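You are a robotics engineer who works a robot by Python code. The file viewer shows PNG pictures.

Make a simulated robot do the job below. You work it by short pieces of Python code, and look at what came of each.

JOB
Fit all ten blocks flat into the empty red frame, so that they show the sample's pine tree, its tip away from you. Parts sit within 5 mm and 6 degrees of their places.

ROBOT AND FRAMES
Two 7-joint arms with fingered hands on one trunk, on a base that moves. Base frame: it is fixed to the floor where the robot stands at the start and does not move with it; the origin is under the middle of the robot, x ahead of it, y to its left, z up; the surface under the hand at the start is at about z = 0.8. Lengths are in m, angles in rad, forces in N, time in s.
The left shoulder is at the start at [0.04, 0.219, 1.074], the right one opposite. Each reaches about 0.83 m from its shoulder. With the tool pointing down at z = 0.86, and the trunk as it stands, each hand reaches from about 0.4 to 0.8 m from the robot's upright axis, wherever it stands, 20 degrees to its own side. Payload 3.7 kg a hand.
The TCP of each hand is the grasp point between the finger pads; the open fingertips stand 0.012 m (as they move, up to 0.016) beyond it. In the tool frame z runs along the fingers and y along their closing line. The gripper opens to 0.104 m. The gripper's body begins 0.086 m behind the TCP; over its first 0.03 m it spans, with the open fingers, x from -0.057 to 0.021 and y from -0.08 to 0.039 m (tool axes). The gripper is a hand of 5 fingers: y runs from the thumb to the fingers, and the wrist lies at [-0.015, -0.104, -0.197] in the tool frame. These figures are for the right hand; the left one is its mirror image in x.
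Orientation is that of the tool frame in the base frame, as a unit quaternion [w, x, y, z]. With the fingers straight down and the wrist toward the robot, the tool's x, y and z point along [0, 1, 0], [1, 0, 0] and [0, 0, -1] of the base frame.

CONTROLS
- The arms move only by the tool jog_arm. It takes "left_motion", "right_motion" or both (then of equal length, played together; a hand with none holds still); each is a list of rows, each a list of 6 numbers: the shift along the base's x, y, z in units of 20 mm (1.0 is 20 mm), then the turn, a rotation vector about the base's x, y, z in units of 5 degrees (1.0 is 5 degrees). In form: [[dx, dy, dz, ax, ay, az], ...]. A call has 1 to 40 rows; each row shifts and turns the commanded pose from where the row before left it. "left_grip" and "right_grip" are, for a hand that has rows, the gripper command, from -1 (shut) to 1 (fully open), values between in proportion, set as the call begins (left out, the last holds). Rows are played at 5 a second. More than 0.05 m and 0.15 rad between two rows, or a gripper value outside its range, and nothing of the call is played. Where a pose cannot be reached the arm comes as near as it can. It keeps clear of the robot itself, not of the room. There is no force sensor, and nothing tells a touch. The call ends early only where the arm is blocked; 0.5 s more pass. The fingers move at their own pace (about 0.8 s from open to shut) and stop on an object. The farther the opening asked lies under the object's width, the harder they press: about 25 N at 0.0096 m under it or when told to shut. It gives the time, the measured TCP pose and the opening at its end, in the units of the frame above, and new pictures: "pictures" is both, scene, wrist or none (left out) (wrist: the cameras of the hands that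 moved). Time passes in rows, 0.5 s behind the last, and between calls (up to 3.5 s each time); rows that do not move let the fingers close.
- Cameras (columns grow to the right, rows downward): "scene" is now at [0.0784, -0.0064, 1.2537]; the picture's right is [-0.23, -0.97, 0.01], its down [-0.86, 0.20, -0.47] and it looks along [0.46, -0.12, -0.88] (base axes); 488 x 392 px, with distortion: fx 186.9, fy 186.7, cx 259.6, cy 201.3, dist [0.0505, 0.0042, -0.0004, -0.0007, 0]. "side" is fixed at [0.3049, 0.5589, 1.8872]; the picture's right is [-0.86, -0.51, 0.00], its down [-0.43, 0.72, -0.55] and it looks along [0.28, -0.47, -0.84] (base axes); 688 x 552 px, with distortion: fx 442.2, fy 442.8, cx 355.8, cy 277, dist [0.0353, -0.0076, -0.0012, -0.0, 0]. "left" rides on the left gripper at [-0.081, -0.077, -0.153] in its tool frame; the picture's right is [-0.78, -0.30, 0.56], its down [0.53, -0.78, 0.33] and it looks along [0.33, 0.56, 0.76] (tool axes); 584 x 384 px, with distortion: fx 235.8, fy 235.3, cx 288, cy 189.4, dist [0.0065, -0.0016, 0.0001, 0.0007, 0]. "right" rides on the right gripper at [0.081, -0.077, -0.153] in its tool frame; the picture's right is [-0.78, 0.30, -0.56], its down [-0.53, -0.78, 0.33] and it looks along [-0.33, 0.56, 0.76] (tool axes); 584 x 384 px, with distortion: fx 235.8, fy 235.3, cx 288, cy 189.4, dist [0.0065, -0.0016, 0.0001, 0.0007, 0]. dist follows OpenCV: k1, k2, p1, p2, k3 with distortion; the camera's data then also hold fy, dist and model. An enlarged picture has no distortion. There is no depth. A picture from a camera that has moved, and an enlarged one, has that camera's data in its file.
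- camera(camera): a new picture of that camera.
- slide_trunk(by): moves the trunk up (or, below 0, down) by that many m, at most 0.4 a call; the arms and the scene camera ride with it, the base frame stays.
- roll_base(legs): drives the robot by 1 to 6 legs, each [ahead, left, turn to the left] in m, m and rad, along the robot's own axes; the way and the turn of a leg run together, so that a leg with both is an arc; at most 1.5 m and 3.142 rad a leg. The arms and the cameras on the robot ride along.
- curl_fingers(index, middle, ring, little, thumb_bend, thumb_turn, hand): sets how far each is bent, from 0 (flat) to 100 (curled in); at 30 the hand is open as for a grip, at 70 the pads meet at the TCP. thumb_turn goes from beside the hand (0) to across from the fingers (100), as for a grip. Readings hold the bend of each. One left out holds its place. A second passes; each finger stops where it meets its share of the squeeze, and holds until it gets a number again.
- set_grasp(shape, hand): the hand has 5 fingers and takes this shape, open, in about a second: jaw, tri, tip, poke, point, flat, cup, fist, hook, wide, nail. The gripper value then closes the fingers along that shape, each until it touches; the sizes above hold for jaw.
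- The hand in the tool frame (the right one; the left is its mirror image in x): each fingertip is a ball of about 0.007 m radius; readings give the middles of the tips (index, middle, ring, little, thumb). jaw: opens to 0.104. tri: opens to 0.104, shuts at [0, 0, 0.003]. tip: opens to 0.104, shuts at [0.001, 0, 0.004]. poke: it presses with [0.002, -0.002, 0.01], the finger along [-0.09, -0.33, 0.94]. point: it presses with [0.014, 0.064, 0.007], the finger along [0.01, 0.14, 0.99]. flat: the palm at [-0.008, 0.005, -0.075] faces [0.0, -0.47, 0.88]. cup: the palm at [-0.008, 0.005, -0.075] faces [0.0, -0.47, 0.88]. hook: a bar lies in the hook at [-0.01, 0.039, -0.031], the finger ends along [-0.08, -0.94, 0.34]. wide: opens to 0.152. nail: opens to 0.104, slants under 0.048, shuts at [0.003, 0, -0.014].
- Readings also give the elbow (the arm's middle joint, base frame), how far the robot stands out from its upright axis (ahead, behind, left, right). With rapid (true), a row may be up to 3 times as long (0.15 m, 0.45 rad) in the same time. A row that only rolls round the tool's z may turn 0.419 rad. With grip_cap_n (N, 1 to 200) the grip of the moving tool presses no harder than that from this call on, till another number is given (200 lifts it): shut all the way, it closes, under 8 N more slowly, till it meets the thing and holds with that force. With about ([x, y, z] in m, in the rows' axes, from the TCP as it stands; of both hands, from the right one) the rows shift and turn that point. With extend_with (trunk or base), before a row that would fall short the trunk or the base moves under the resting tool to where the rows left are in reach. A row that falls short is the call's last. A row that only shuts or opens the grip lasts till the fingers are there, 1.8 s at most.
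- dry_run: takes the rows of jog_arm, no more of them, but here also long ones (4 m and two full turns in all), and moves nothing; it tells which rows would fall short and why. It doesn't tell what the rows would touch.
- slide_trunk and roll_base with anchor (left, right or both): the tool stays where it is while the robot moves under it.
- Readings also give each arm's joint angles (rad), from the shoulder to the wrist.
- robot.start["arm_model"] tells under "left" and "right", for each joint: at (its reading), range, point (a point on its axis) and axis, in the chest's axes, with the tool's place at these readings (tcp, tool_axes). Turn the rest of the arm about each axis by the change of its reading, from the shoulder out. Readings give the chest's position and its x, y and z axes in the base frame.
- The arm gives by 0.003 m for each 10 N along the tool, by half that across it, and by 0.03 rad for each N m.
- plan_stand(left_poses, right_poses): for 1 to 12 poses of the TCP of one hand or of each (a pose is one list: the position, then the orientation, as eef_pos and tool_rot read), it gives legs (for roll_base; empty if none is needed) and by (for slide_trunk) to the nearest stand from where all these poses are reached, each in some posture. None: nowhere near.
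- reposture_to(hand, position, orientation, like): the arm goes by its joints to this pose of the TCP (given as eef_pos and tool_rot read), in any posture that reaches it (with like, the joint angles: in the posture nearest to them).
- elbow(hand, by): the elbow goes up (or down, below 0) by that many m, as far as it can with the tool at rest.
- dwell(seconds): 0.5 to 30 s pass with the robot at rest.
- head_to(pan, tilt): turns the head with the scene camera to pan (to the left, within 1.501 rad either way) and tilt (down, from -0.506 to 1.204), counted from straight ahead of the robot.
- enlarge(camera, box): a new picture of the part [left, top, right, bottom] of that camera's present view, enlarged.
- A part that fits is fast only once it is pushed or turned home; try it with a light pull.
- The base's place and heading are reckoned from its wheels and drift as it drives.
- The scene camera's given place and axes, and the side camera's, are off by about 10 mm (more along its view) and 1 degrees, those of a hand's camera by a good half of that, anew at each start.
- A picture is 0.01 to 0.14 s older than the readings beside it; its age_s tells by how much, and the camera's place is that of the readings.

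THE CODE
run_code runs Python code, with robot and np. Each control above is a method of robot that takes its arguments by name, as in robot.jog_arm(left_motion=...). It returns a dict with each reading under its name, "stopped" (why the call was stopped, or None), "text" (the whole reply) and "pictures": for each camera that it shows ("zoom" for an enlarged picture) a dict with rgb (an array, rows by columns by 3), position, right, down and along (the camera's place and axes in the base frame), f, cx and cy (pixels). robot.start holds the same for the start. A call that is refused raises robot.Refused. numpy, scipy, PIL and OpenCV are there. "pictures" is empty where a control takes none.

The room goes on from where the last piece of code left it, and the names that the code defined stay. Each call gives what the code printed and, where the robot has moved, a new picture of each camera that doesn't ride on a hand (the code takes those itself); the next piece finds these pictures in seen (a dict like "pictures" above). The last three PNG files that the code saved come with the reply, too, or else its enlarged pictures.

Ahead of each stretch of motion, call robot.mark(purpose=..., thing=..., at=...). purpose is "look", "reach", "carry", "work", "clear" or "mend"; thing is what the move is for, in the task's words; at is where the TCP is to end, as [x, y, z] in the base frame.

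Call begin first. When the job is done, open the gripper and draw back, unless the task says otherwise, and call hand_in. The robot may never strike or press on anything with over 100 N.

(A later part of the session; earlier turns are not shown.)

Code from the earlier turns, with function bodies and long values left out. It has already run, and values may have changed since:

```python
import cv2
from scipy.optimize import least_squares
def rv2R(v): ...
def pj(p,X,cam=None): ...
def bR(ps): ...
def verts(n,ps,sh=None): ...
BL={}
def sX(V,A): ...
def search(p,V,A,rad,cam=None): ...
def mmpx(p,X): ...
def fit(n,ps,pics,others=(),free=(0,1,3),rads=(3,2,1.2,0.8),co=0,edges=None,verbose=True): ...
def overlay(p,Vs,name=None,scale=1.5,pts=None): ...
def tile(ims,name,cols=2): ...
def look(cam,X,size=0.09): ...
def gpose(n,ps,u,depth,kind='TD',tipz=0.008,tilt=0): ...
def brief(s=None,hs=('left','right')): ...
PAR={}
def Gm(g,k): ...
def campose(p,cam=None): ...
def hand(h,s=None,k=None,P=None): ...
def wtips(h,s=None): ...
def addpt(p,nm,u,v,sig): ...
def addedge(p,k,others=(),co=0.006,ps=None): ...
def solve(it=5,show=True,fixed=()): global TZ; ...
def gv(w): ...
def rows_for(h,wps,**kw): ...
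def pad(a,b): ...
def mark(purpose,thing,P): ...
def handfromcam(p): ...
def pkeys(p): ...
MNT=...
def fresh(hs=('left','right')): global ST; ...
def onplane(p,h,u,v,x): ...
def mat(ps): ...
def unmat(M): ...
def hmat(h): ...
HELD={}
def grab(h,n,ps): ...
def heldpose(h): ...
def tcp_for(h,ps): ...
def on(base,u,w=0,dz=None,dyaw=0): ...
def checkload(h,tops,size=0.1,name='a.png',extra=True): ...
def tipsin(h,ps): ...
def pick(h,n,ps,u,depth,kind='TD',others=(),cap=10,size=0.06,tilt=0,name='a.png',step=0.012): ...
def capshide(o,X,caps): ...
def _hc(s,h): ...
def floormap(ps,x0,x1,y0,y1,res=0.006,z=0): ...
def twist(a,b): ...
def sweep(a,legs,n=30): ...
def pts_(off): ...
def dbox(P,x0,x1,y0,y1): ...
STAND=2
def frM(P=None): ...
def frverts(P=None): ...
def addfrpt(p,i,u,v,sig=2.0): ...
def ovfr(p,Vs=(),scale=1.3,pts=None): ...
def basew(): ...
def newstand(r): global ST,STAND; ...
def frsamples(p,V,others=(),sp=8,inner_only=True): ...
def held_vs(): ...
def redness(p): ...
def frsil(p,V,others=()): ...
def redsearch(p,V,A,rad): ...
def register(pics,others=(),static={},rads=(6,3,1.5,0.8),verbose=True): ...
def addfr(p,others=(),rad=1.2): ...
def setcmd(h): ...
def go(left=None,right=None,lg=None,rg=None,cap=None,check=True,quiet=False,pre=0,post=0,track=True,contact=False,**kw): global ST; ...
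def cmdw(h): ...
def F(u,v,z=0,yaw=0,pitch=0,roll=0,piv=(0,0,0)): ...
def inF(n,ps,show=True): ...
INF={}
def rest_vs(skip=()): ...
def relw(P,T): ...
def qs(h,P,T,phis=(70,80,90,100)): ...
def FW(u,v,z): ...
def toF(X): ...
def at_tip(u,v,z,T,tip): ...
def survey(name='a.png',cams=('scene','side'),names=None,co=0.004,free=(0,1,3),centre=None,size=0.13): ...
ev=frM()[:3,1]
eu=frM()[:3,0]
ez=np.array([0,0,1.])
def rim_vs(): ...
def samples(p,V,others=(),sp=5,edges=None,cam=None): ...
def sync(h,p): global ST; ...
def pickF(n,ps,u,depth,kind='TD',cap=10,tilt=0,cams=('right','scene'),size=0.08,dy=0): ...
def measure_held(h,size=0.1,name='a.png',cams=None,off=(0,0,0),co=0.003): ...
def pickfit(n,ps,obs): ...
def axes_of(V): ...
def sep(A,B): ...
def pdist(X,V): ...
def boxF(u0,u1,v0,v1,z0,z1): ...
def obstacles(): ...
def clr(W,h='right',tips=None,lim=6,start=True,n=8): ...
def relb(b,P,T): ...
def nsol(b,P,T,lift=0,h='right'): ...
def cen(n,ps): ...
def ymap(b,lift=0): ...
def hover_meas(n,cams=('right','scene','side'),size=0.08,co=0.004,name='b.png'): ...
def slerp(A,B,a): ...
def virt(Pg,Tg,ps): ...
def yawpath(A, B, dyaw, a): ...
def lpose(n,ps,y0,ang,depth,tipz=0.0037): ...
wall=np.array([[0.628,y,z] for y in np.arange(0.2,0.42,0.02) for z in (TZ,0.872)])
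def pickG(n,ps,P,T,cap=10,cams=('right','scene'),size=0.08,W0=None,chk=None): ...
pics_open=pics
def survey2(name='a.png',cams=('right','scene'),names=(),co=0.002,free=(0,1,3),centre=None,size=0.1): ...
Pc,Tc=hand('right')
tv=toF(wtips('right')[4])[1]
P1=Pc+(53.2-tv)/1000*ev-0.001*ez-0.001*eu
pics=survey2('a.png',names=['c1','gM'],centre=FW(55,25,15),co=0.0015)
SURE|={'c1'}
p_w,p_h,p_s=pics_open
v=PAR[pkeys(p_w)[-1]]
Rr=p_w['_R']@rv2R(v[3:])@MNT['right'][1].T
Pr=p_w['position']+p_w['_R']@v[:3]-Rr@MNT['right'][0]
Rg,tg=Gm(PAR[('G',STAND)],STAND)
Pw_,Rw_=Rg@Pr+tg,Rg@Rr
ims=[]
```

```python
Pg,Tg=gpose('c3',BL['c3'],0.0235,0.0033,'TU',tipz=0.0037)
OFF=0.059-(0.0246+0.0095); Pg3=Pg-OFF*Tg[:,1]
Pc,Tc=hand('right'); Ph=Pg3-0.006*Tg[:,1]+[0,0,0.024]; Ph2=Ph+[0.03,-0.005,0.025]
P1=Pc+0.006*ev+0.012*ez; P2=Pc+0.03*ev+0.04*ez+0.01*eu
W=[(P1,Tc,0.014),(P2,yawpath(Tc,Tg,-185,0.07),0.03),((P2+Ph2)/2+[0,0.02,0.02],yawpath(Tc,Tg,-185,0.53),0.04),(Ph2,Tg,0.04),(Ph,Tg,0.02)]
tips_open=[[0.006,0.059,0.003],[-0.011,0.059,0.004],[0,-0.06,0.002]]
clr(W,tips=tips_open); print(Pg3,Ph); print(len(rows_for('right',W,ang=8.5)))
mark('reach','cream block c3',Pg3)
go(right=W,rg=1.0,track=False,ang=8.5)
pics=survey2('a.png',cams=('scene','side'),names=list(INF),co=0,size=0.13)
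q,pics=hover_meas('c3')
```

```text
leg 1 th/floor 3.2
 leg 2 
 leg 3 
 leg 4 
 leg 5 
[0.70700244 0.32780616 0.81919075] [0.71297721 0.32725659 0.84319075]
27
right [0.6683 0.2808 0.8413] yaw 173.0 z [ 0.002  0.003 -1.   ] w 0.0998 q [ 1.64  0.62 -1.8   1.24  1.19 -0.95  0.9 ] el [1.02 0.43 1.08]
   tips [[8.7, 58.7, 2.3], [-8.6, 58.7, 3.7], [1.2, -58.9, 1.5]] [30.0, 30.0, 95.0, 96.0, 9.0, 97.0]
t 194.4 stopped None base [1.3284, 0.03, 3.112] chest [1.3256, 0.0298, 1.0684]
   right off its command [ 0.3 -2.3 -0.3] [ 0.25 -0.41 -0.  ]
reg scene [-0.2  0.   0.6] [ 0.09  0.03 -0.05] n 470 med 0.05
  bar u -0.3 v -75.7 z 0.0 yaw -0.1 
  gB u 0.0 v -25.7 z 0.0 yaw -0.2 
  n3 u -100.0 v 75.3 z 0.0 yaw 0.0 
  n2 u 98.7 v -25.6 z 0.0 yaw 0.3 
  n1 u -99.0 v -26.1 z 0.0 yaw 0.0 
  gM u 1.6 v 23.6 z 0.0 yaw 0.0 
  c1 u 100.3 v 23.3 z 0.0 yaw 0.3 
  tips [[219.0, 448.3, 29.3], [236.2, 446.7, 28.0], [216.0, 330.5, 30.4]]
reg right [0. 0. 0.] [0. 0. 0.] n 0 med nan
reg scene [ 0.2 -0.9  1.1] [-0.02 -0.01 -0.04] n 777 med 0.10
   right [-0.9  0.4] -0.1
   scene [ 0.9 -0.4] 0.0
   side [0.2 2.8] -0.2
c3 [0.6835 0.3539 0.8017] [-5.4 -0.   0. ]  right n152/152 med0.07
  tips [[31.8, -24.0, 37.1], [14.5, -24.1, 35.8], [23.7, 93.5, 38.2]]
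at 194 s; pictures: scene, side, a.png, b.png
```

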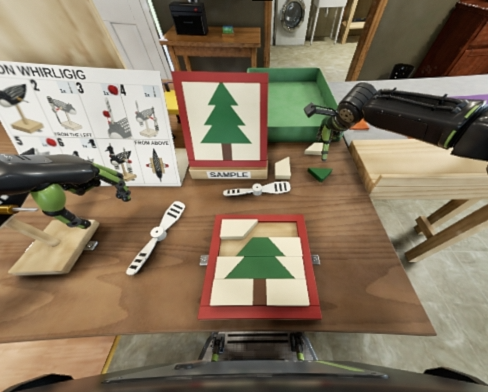

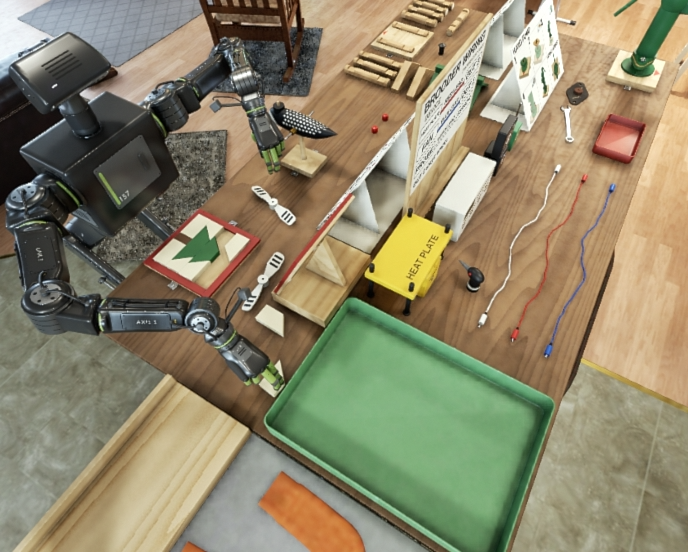

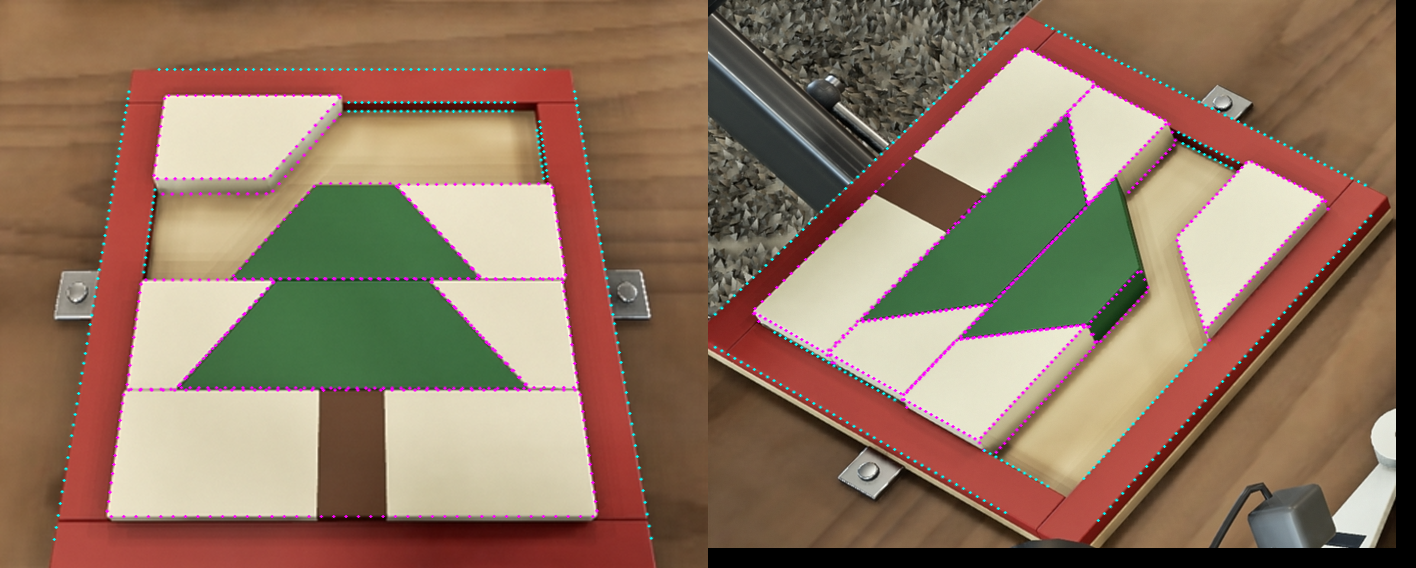

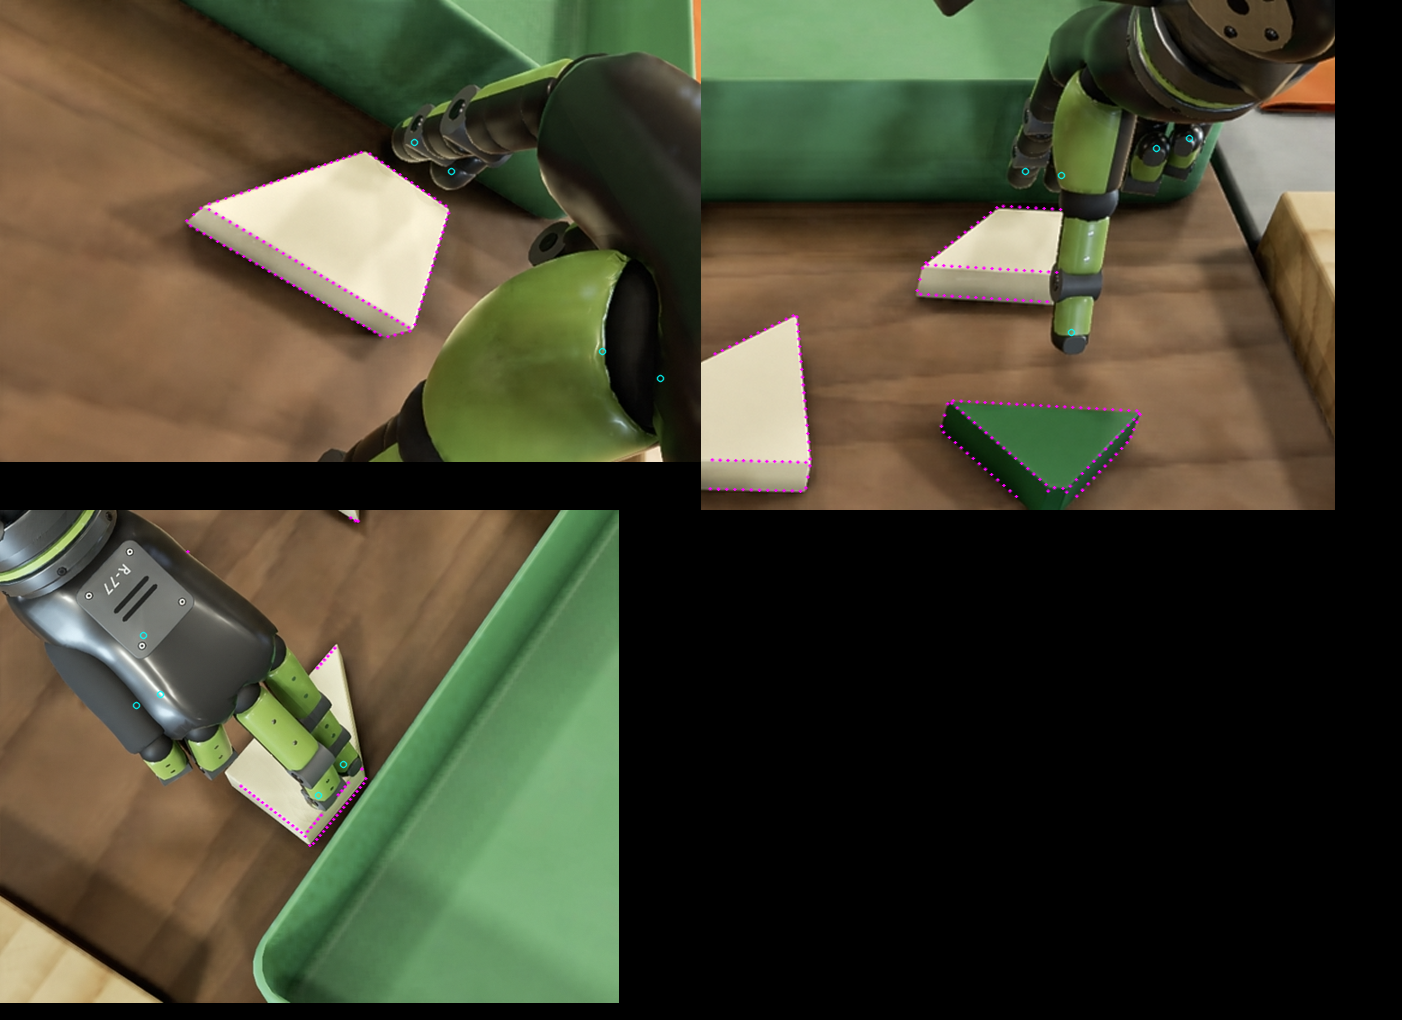

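```python
def sync_on(n,size=0.08,extra=()):
    p=look('right',verts(n,BL[n]).mean(0),size); stat={k:BL[k] for k in (n,)+tuple(extra)}
    k=pkeys(p)[-1]; sg=np.array([2e-3]*3+[2e-3]*3)
    for rad in (3,1.5,0.8):
        M=[]
        for m,ps in stat.items():
            V=verts(m,ps); A=samples(p,V,[]); kk=mmpx(p,ps[:3])
            if len(A)>5: M.append((sX(V,A),*search(p,V,A,max(2.5,rad/kk)),kk))
        def f(x):
            PAR[k]=x.copy(); return np.concatenate([((pj(p,X)-t)*nn).sum(1)*kk*w*0.5 for X,t,nn,w,kk in M]+[0.5*x/sg])
        s=least_squares(f,PAR[k].copy(),loss='cauchy',f_scale=max(0.25,rad*0.2),x_scale=sg); PAR[k]=s.x.copy()
    sync('right',p); print('sync',(s.x[:3]*1000).round(1),np.degrees(s.x[3:]).round(2),'tips',(tipsin('right',BL[n])*1000).round(1).tolist()); return p
p=sync_on('c3')
Pg,Tg=gpose('c3',BL['c3'],0.0235,0.0035,'TU',tipz=0.0037); Pg3=Pg-(0.0587-0.0246-0.0097)*Tg[:,1]
go(right=[(Pg3+[0,0,0.015],Tg,0.007),(Pg3,Tg,0.006)],track=False)
p=look('right',verts('c3',BL['c3']).mean(0),0.08); ph=look('scene',verts('c3',BL['c3']).mean(0),0.07); psd=look('side',verts('c3',BL['c3']).mean(0),0.06)
p=sync_on('c3')
tile([overlay(x,[verts('c3',BL['c3'])],scale=s,pts=np.vstack([wtips('right'),wall])) for x,s in ((p,1.2),(ph,1.3),(psd,0.95))],'a.png')
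```

```text
sync [-0.5  0.6 -1.2] [ 0.02  0.   -0.03] tips [[31.9, -23.8, 37.6], [14.6, -23.9, 36.2], [24.0, 93.8, 38.6]]
right [0.6561 0.2818 0.8195] yaw 172.6 z [-0.005 -0.005 -1.   ] w 0.0998 q [ 1.6   0.58 -1.82  1.16  1.19 -0.89  0.9 ] el [1.02 0.41 1.08]
   tips [[8.7, 58.7, 2.3], [-8.6, 58.7, 3.7], [1.2, -58.9, 1.5]] [30.0, 30.0, 95.0, 96.0, 9.0, 97.0]
t 196.1 stopped None base [1.3284, 0.03, 3.112] chest [1.3241, 0.0297, 1.0704]
   right off its command [-0.4 -1.7  0.7] [-0.07 -0.01 -0.12]
sync [-0.6  1.3 -2.1] [ 0.01 -0.   -0.02] tips [[32.1, -34.9, 16.6], [14.9, -34.9, 15.1], [24.9, 82.7, 16.9]]
at 196 s; pictures: scene, side, a.png
```

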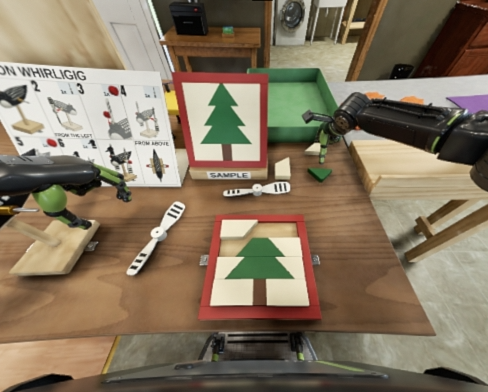

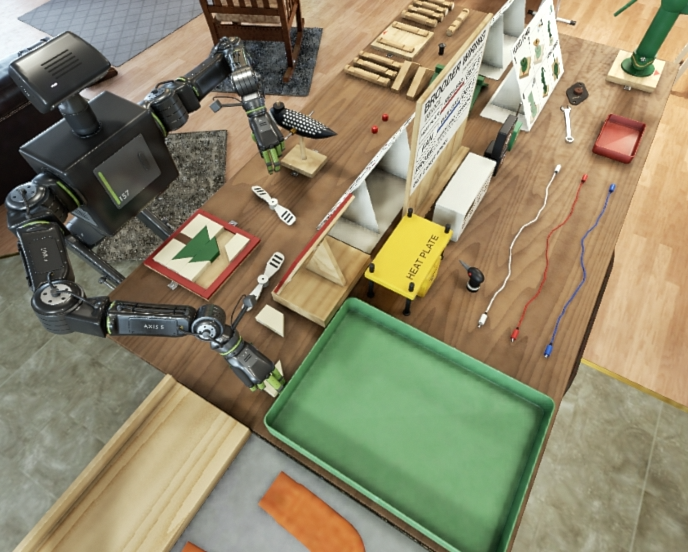

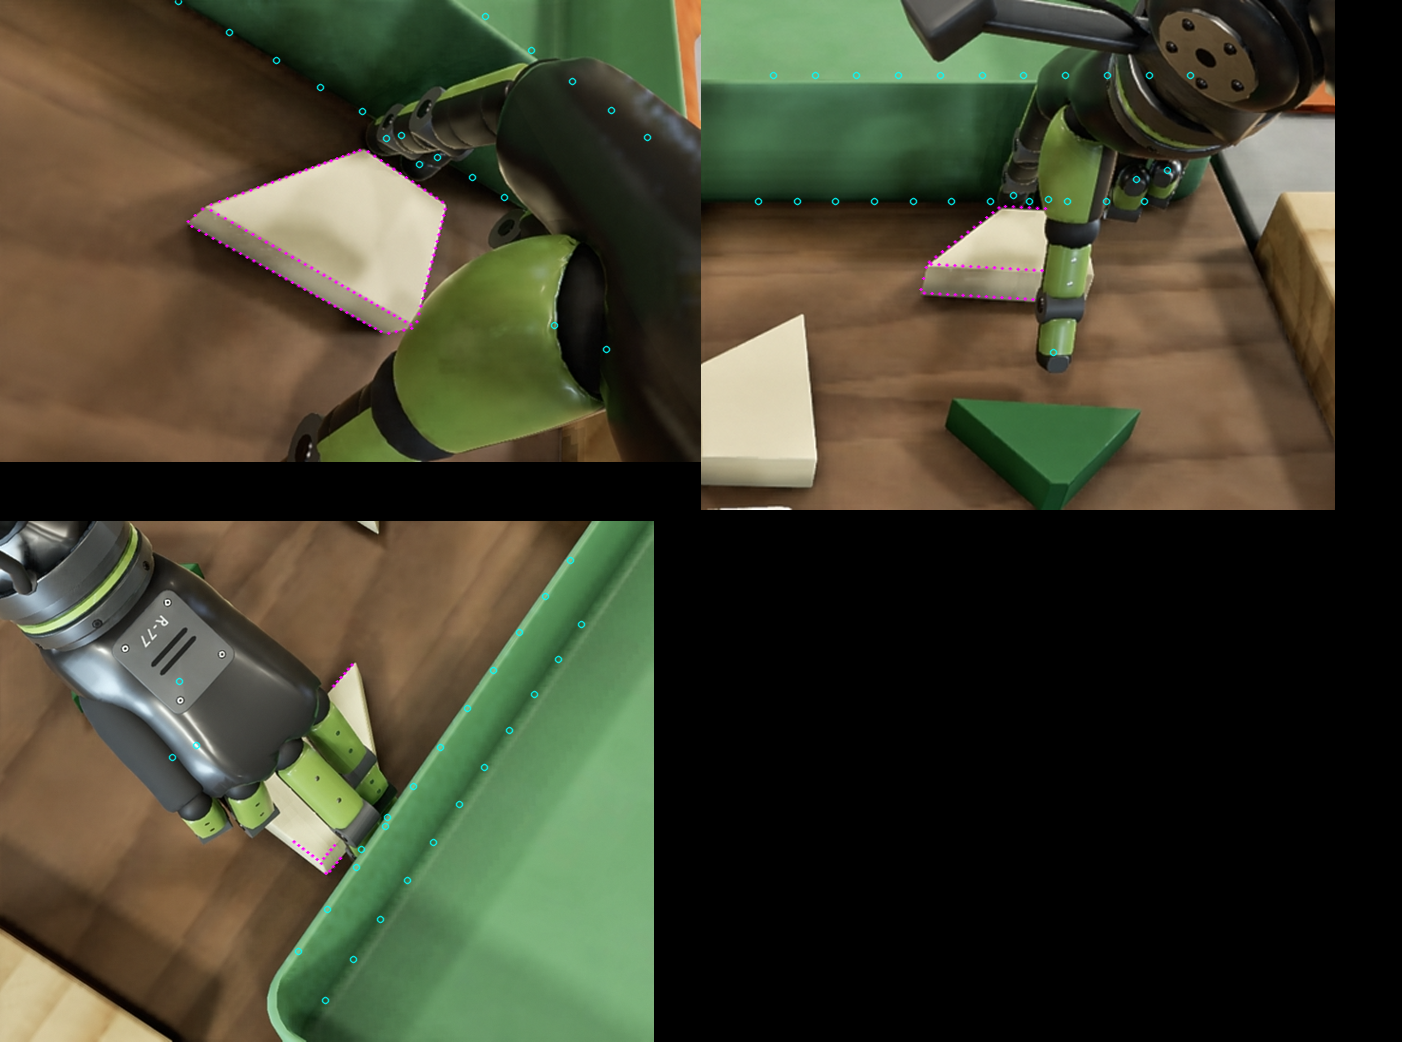

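```python
Pc,Tc=hand('right')
go(right=[(Pc-0.002*Tc[:,1]+[0,0,-0.002],Tc,0.005)],rg=-1,cap=7,track=False,post=5)
tw=wtips('right'); ps=BL['c3'].copy(); tb=tipsin('right',ps); dy=(tb[:2,1].mean()+tb[2,1])/2-0.0005; ps[:3]+=bR(ps)@[0,dy,0]
pics=[look(c,verts('c3',ps).mean(0),0.08) for c in ('right','scene','side')]
stat={k:INF[k] for k in SURE}; stat.update({k:BL[k] for k in ('c2','gT')})
register([pics[1],look('scene',frM()[:3,3],0.14)],[verts('c3',ps)],static=stat)
q=fit('c3',ps,pics,[verts('gT',BL['gT'])],co=0.005,rads=(2,1.2,0.8)); BL['c3']=q; p=sync_on('c3'); print(((q-ps)[:2]*1000).round(1))
tile([overlay(x,[verts('c3',q)],scale=s,pts=wtips('right')) for x,s in zip([p]+pics[1:],(1.2,1.3,0.95))],'a.png')
```

```text
right [0.6588 0.2823 0.818 ] yaw 172.6 z [-0.006 -0.006 -1.   ] w 0.0763 q [ 1.6   0.59 -1.82  1.18  1.18 -0.89  0.91] el [1.02 0.42 1.08]
   tips [[9.2, 34.6, 4.3], [-8.1, 37.0, 3.9], [0.0, -55.0, 3.6]] [48.0, 47.0, 95.0, 96.0, 33.0, 98.0]
t 197.8 stopped None base [1.3284, 0.03, 3.112] chest [1.3241, 0.0297, 1.0704]
   right off its command [ 0.5 -0.3  1. ] [-0.12  0.04 -0.14]
reg scene [0.2 0.  0.7] [ 0.09 -0.01 -0.04] n 963 med 0.13
c3 [0.72   0.3528 0.8017] [-4.8 -0.   0. ]  right n22/117 med0.27 scene n10/69 med0.75 side n0/4 med-1.00
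sync [-0.2  0.1  0. ] [ 0. -0. -0.] tips [[33.7, -46.3, 12.0], [16.3, -48.5, 12.3], [25.5, 43.4, 12.2]]
[2.6 2.3]
at 200 s; pictures: scene, side, a.png
```

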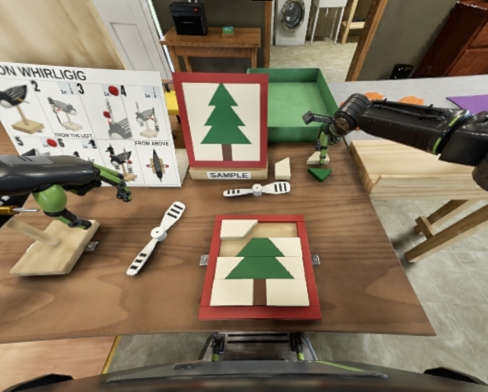

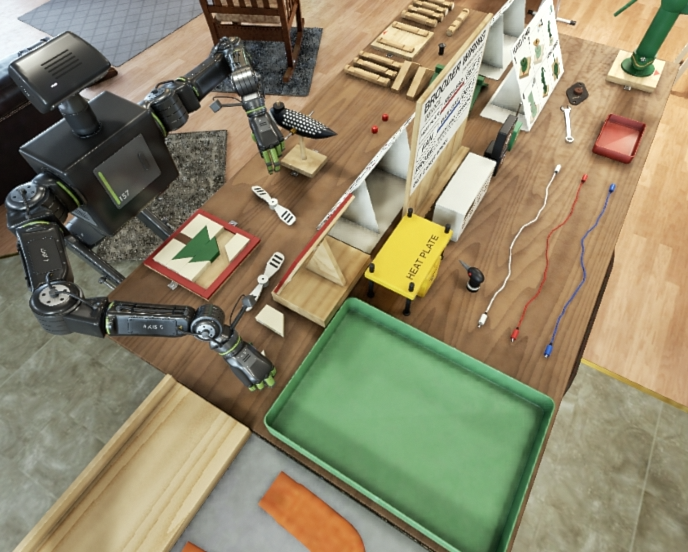

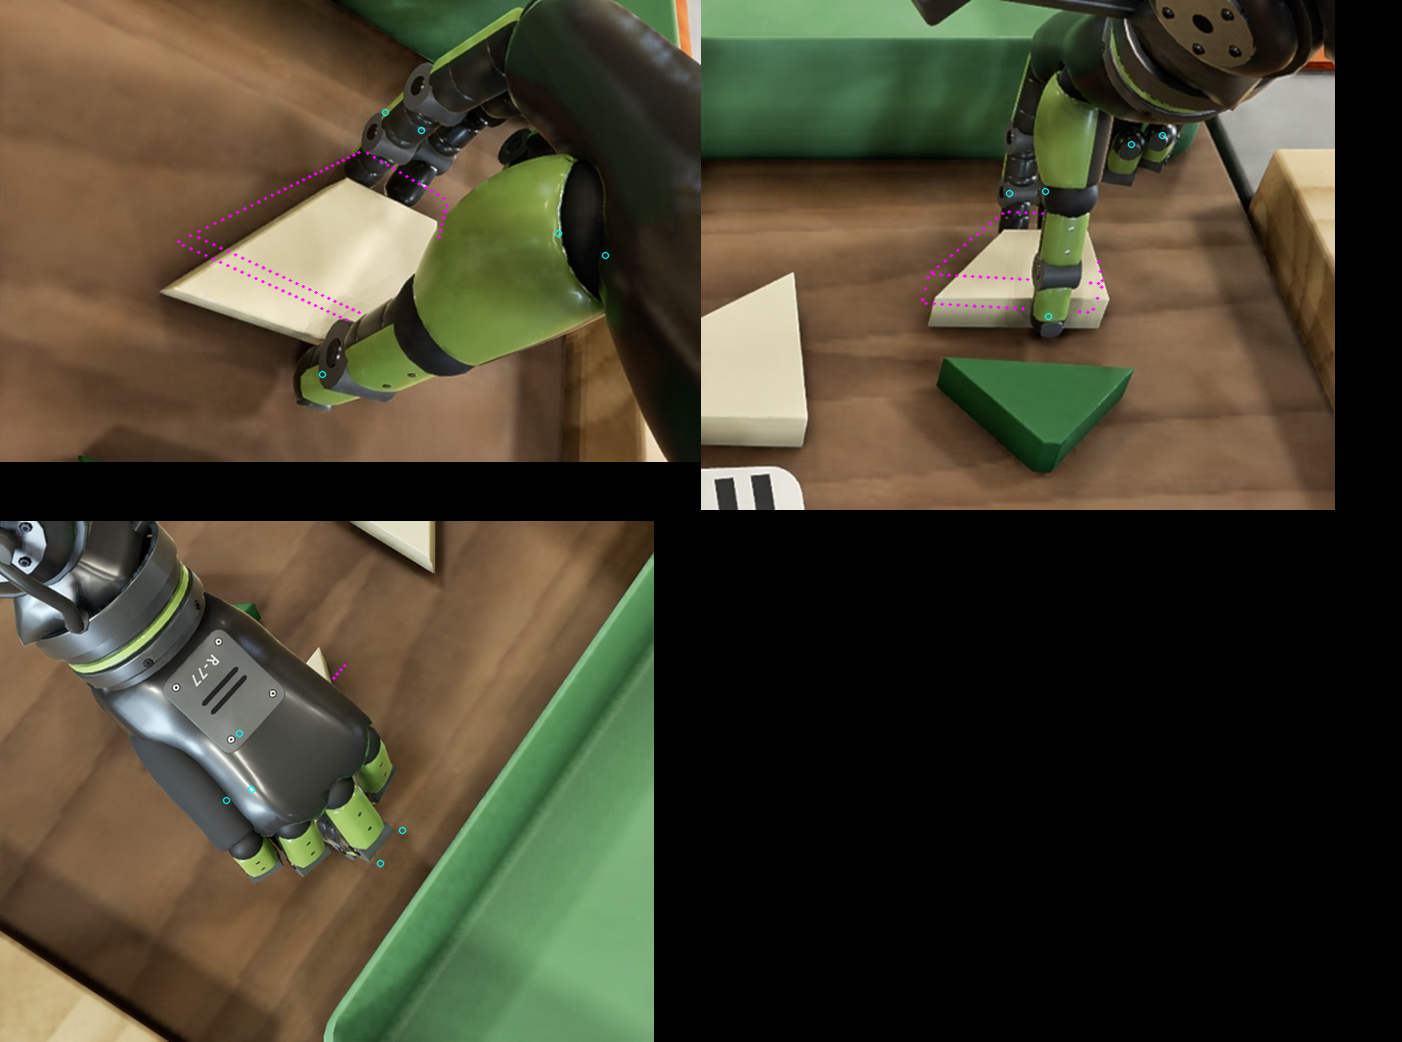

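```python
r=robot.camera(camera='right'); print([k for k in r.keys()])
ST=robot.dwell(seconds=0.5); ST['G']=STAND; fresh(); brief(hs=('right',))
tb=tipsin('right',BL['c3']); ps=BL['c3'].copy(); dy=(tb[:2,1].mean()+tb[2,1])/2-0.0005; ps[:3]+=bR(ps)@[0,dy,0]
pics=[look(c,verts('c3',ps).mean(0),0.08) for c in ('right','scene','side')]
register([pics[1],look('scene',frM()[:3,3],0.14)],[verts('c3',ps)],static=stat)
q=fit('c3',ps,pics,[verts('gT',BL['gT'])],co=0.006,rads=(3,2,1.2,0.8)); q=fit('c3',q,pics,[verts('gT',BL['gT'])],co=0.002,rads=(2,1.2,0.8)); BL['c3']=q; p=sync_on('c3'); print(((q-ps)[:2]*1000).round(1))
tile([overlay(x,[verts('c3',q)],scale=s,pts=wtips('right')) for x,s in zip([p]+pics[1:],(1.2,1.3,0.95))],'a.png')
```

```text
['stopped', 'text', 'taken', 'pictures']
right [0.6589 0.2823 0.8182] yaw 172.6 z [-0.005 -0.006 -1.   ] w 0.0468 q [ 1.6   0.59 -1.82  1.18  1.18 -0.89  0.91] el [1.02 0.42 1.08]
   tips [[9.3, 6.8, 4.2], [-9.3, 7.9, 4.0], [0.5, -53.9, 3.5]] [70.0, 70.0, 96.0, 97.0, 34.0, 98.0]
t 200.0 stopped None base [1.3284, 0.03, 3.112] chest [1.3242, 0.0297, 1.0704]
reg scene [ 0.1 -0.1  0.7] [ 0.06  0.   -0.05] n 959 med 0.12
c3 [0.7318 0.3515 0.8017] [-0.8 -0.   0. ]  right n6/19 med0.48 scene n75/75 med0.16 side n4/4 med0.04
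c3 [0.7318 0.3515 0.8017] [-0.8 -0.   0. ]  right n6/19 med0.47 scene n75/75 med0.13 side n4/4 med0.04
sync [-0.6  1.7 -0.1] [-0. -0. -0.] tips [[31.2, -31.1, 11.5], [12.5, -30.7, 11.6], [27.4, 30.1, 11.9]]
[ 0.7 -0.3]
at 200 s; pictures: scene, side, a.png
```

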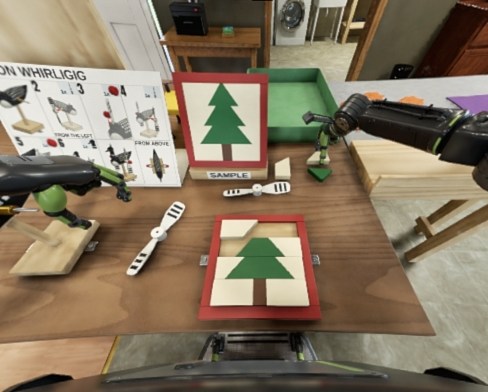

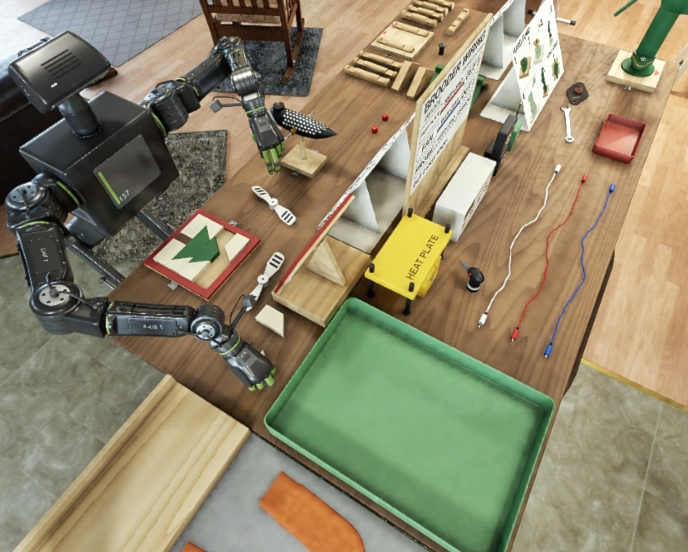

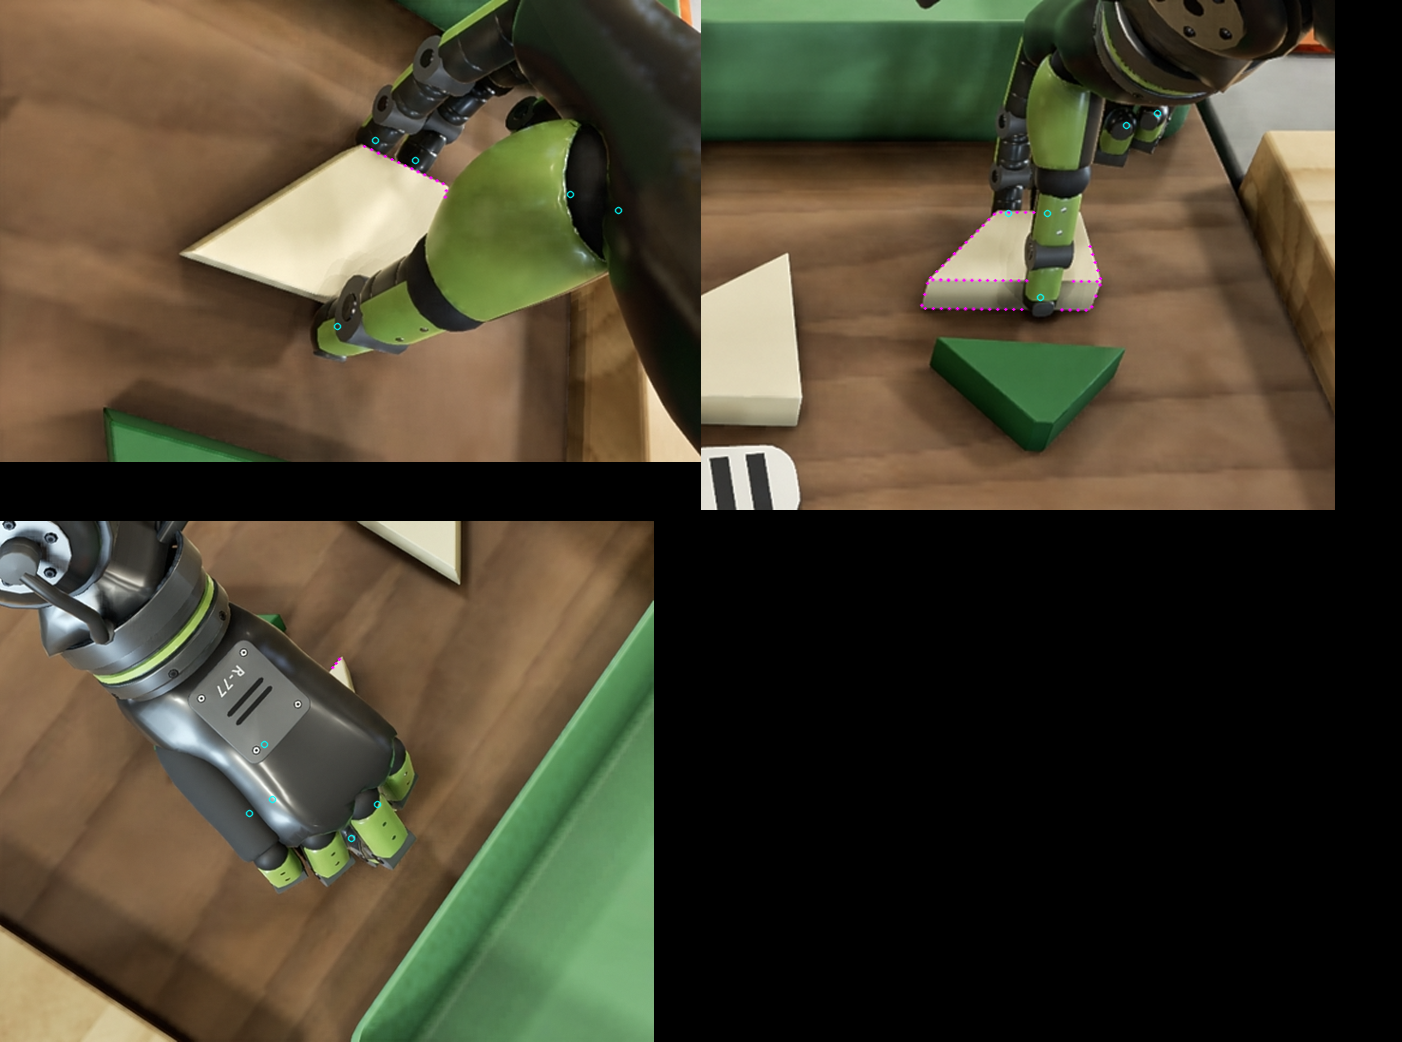

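```python
mark('mend','cream block c3',hand('right')[0])
go(right=[],rg=gv(0.058),cap=10)
tb=tipsin('right',BL['c3']); ps=BL['c3'].copy(); ps[:3]+=bR(ps)@[0,tb[2,1]-0.0316,0]
pics=[look(c,verts('c3',ps).mean(0),0.08) for c in ('right','scene','side')]
register([pics[1],look('scene',frM()[:3,3],0.14)],[verts('c3',ps)],static=stat)
q=fit('c3',ps,pics,[verts('gT',BL['gT'])],co=0.006,rads=(3,2,1.2,0.8)); q=fit('c3',q,pics,[verts('gT',BL['gT'])],co=0.002,rads=(2,1.2,0.8)); BL['c3']=q; p=sync_on('c3'); print(((q-ps)[:2]*1000).round(1))
tile([overlay(x,[verts('c3',q)],scale=s,pts=wtips('right')) for x,s in zip([p]+pics[1:],(1.2,1.3,0.95))],'a.png')
```

```text
right [0.6588 0.2823 0.818 ] yaw 172.6 z [-0.006 -0.006 -1.   ] w 0.0714 q [ 1.6   0.59 -1.82  1.18  1.18 -0.89  0.91] el [1.02 0.42 1.07]
   tips [[8.3, 35.1, 3.5], [-8.9, 34.9, 3.9], [-0.5, -50.1, 2.7]] [48.0, 48.0, 95.0, 96.0, 37.0, 99.0]
t 201.3 stopped None base [1.3284, 0.03, 3.112] chest [1.3241, 0.0297, 1.0704]
reg scene [0.3 0.  0.6] [ 0.08 -0.01 -0.04] n 962 med 0.12
c3 [0.7226 0.3512 0.8017] [ 1.2 -0.   0. ]  right n31/47 med0.13 scene n72/72 med0.14 side n4/4 med0.42
c3 [0.7226 0.3512 0.8017] [ 1.2 -0.   0. ]  right n31/47 med0.14 scene n72/72 med0.13 side n4/4 med0.42
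sync [-0.   2.7  5.4] [ 0.   -0.   -0.01] tips [[22.7, -53.2, 7.9], [5.6, -51.0, 7.4], [23.8, 32.4, 8.3]]
[-2.3 -0.4]
at 210 s; pictures: scene, side, a.png
```

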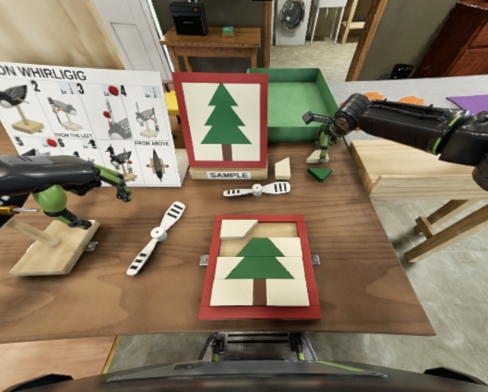

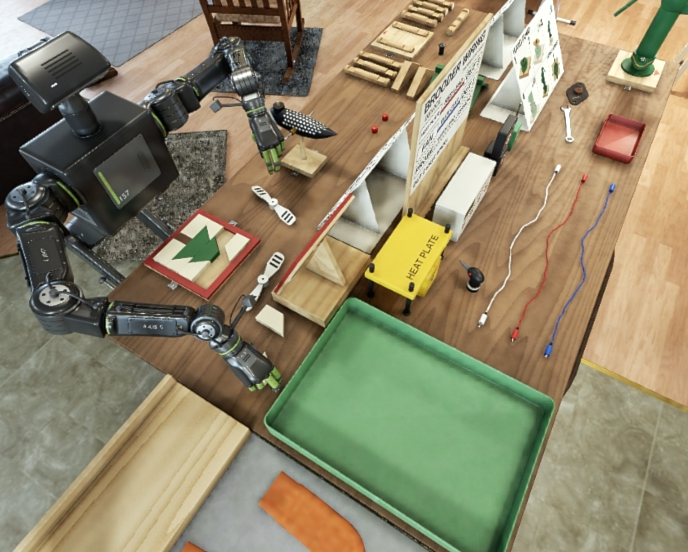

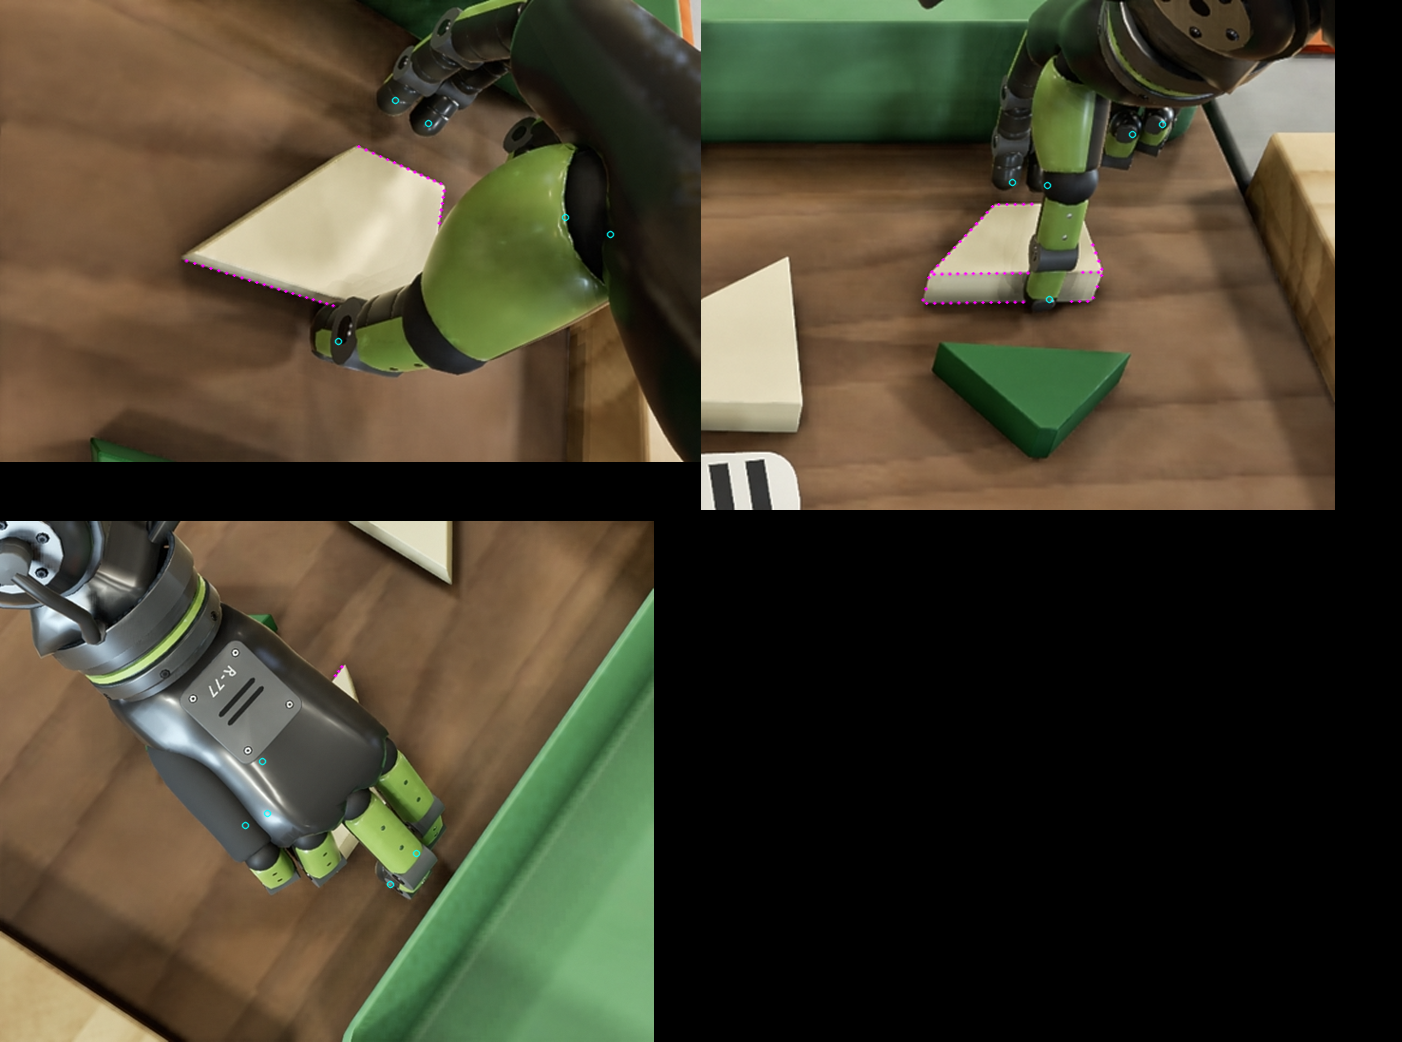

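```python
fresh(); setcmd('right'); p=look('right',verts('c3',BL['c3']).mean(0),0.08); PAR[pkeys(p)[-1]][:]=[-0.0006,0.0013,-0.0021,0,0,0]; sync('right',p)
print((tipsin('right',BL['c3'])*1000).round(1).tolist())
P,T=gpose('c3',BL['c3'],0.0235,0.0035,'TU',tipz=0.0037); print(((P-hand('right')[0])*1000).round(1))
go(right=[(P,T,0.008)],track=False,post=1)
pics=[look(c,verts('c3',BL['c3']).mean(0),0.08) for c in ('right','scene','side')]
register([pics[1],look('scene',frM()[:3,3],0.14)],[verts('c3',BL['c3'])],static=stat)
ps=BL['c3']; q=fit('c3',ps,pics[1:],[verts('gT',BL['gT'])],co=0.003,rads=(2,1.2,0.8)); BL['c3']=q; p=sync_on('c3',0.11,extra=('gT',)); print(((q-ps)[:2]*1000).round(1))
tile([overlay(x,[verts('c3',q),verts('gT',BL['gT'])],scale=s,pts=wtips('right')) for x,s in zip([p]+pics[1:],(1.2,1.3,0.95))],'a.png')
```

```text
[[26.7, -50.4, 13.8], [9.7, -48.2, 13.3], [27.8, 35.3, 14.2]]
[14.5 -0.7  0.2]
right [0.674  0.2815 0.8185] yaw 179.2 z [-0.002 -0.    -1.   ] w 0.0597 q [ 1.6   0.65 -1.81  1.26  1.2  -0.86  0.8 ] el [1.04 0.43 1.08]
   tips [[7.3, 36.1, 4.3], [-9.3, 35.6, 3.8], [0.2, -37.2, 3.4]] [48.0, 48.0, 95.0, 96.0, 46.0, 99.0]
t 215.5 stopped None base [1.3284, 0.03, 3.112] chest [1.3241, 0.0297, 1.0704]
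   right off its command [0.6 0.8 0.3] [0.02 0.13 0.01]
reg scene [ 0.2 -0.1  0.7] [ 0.08 -0.   -0.05] n 962 med 0.12
c3 [0.7224 0.3513 0.8017] [ 1. -0.  0.]  scene n65/65 med0.09 side n6/6 med0.10
sync [-1.2  0.9 -1.9] [0.   0.   0.01] tips [[30.9, -35.3, 13.0], [14.3, -34.9, 13.5], [23.6, 37.9, 13.7]]
[-0.2  0.1]
at 216 s; pictures: scene, side, a.png
```

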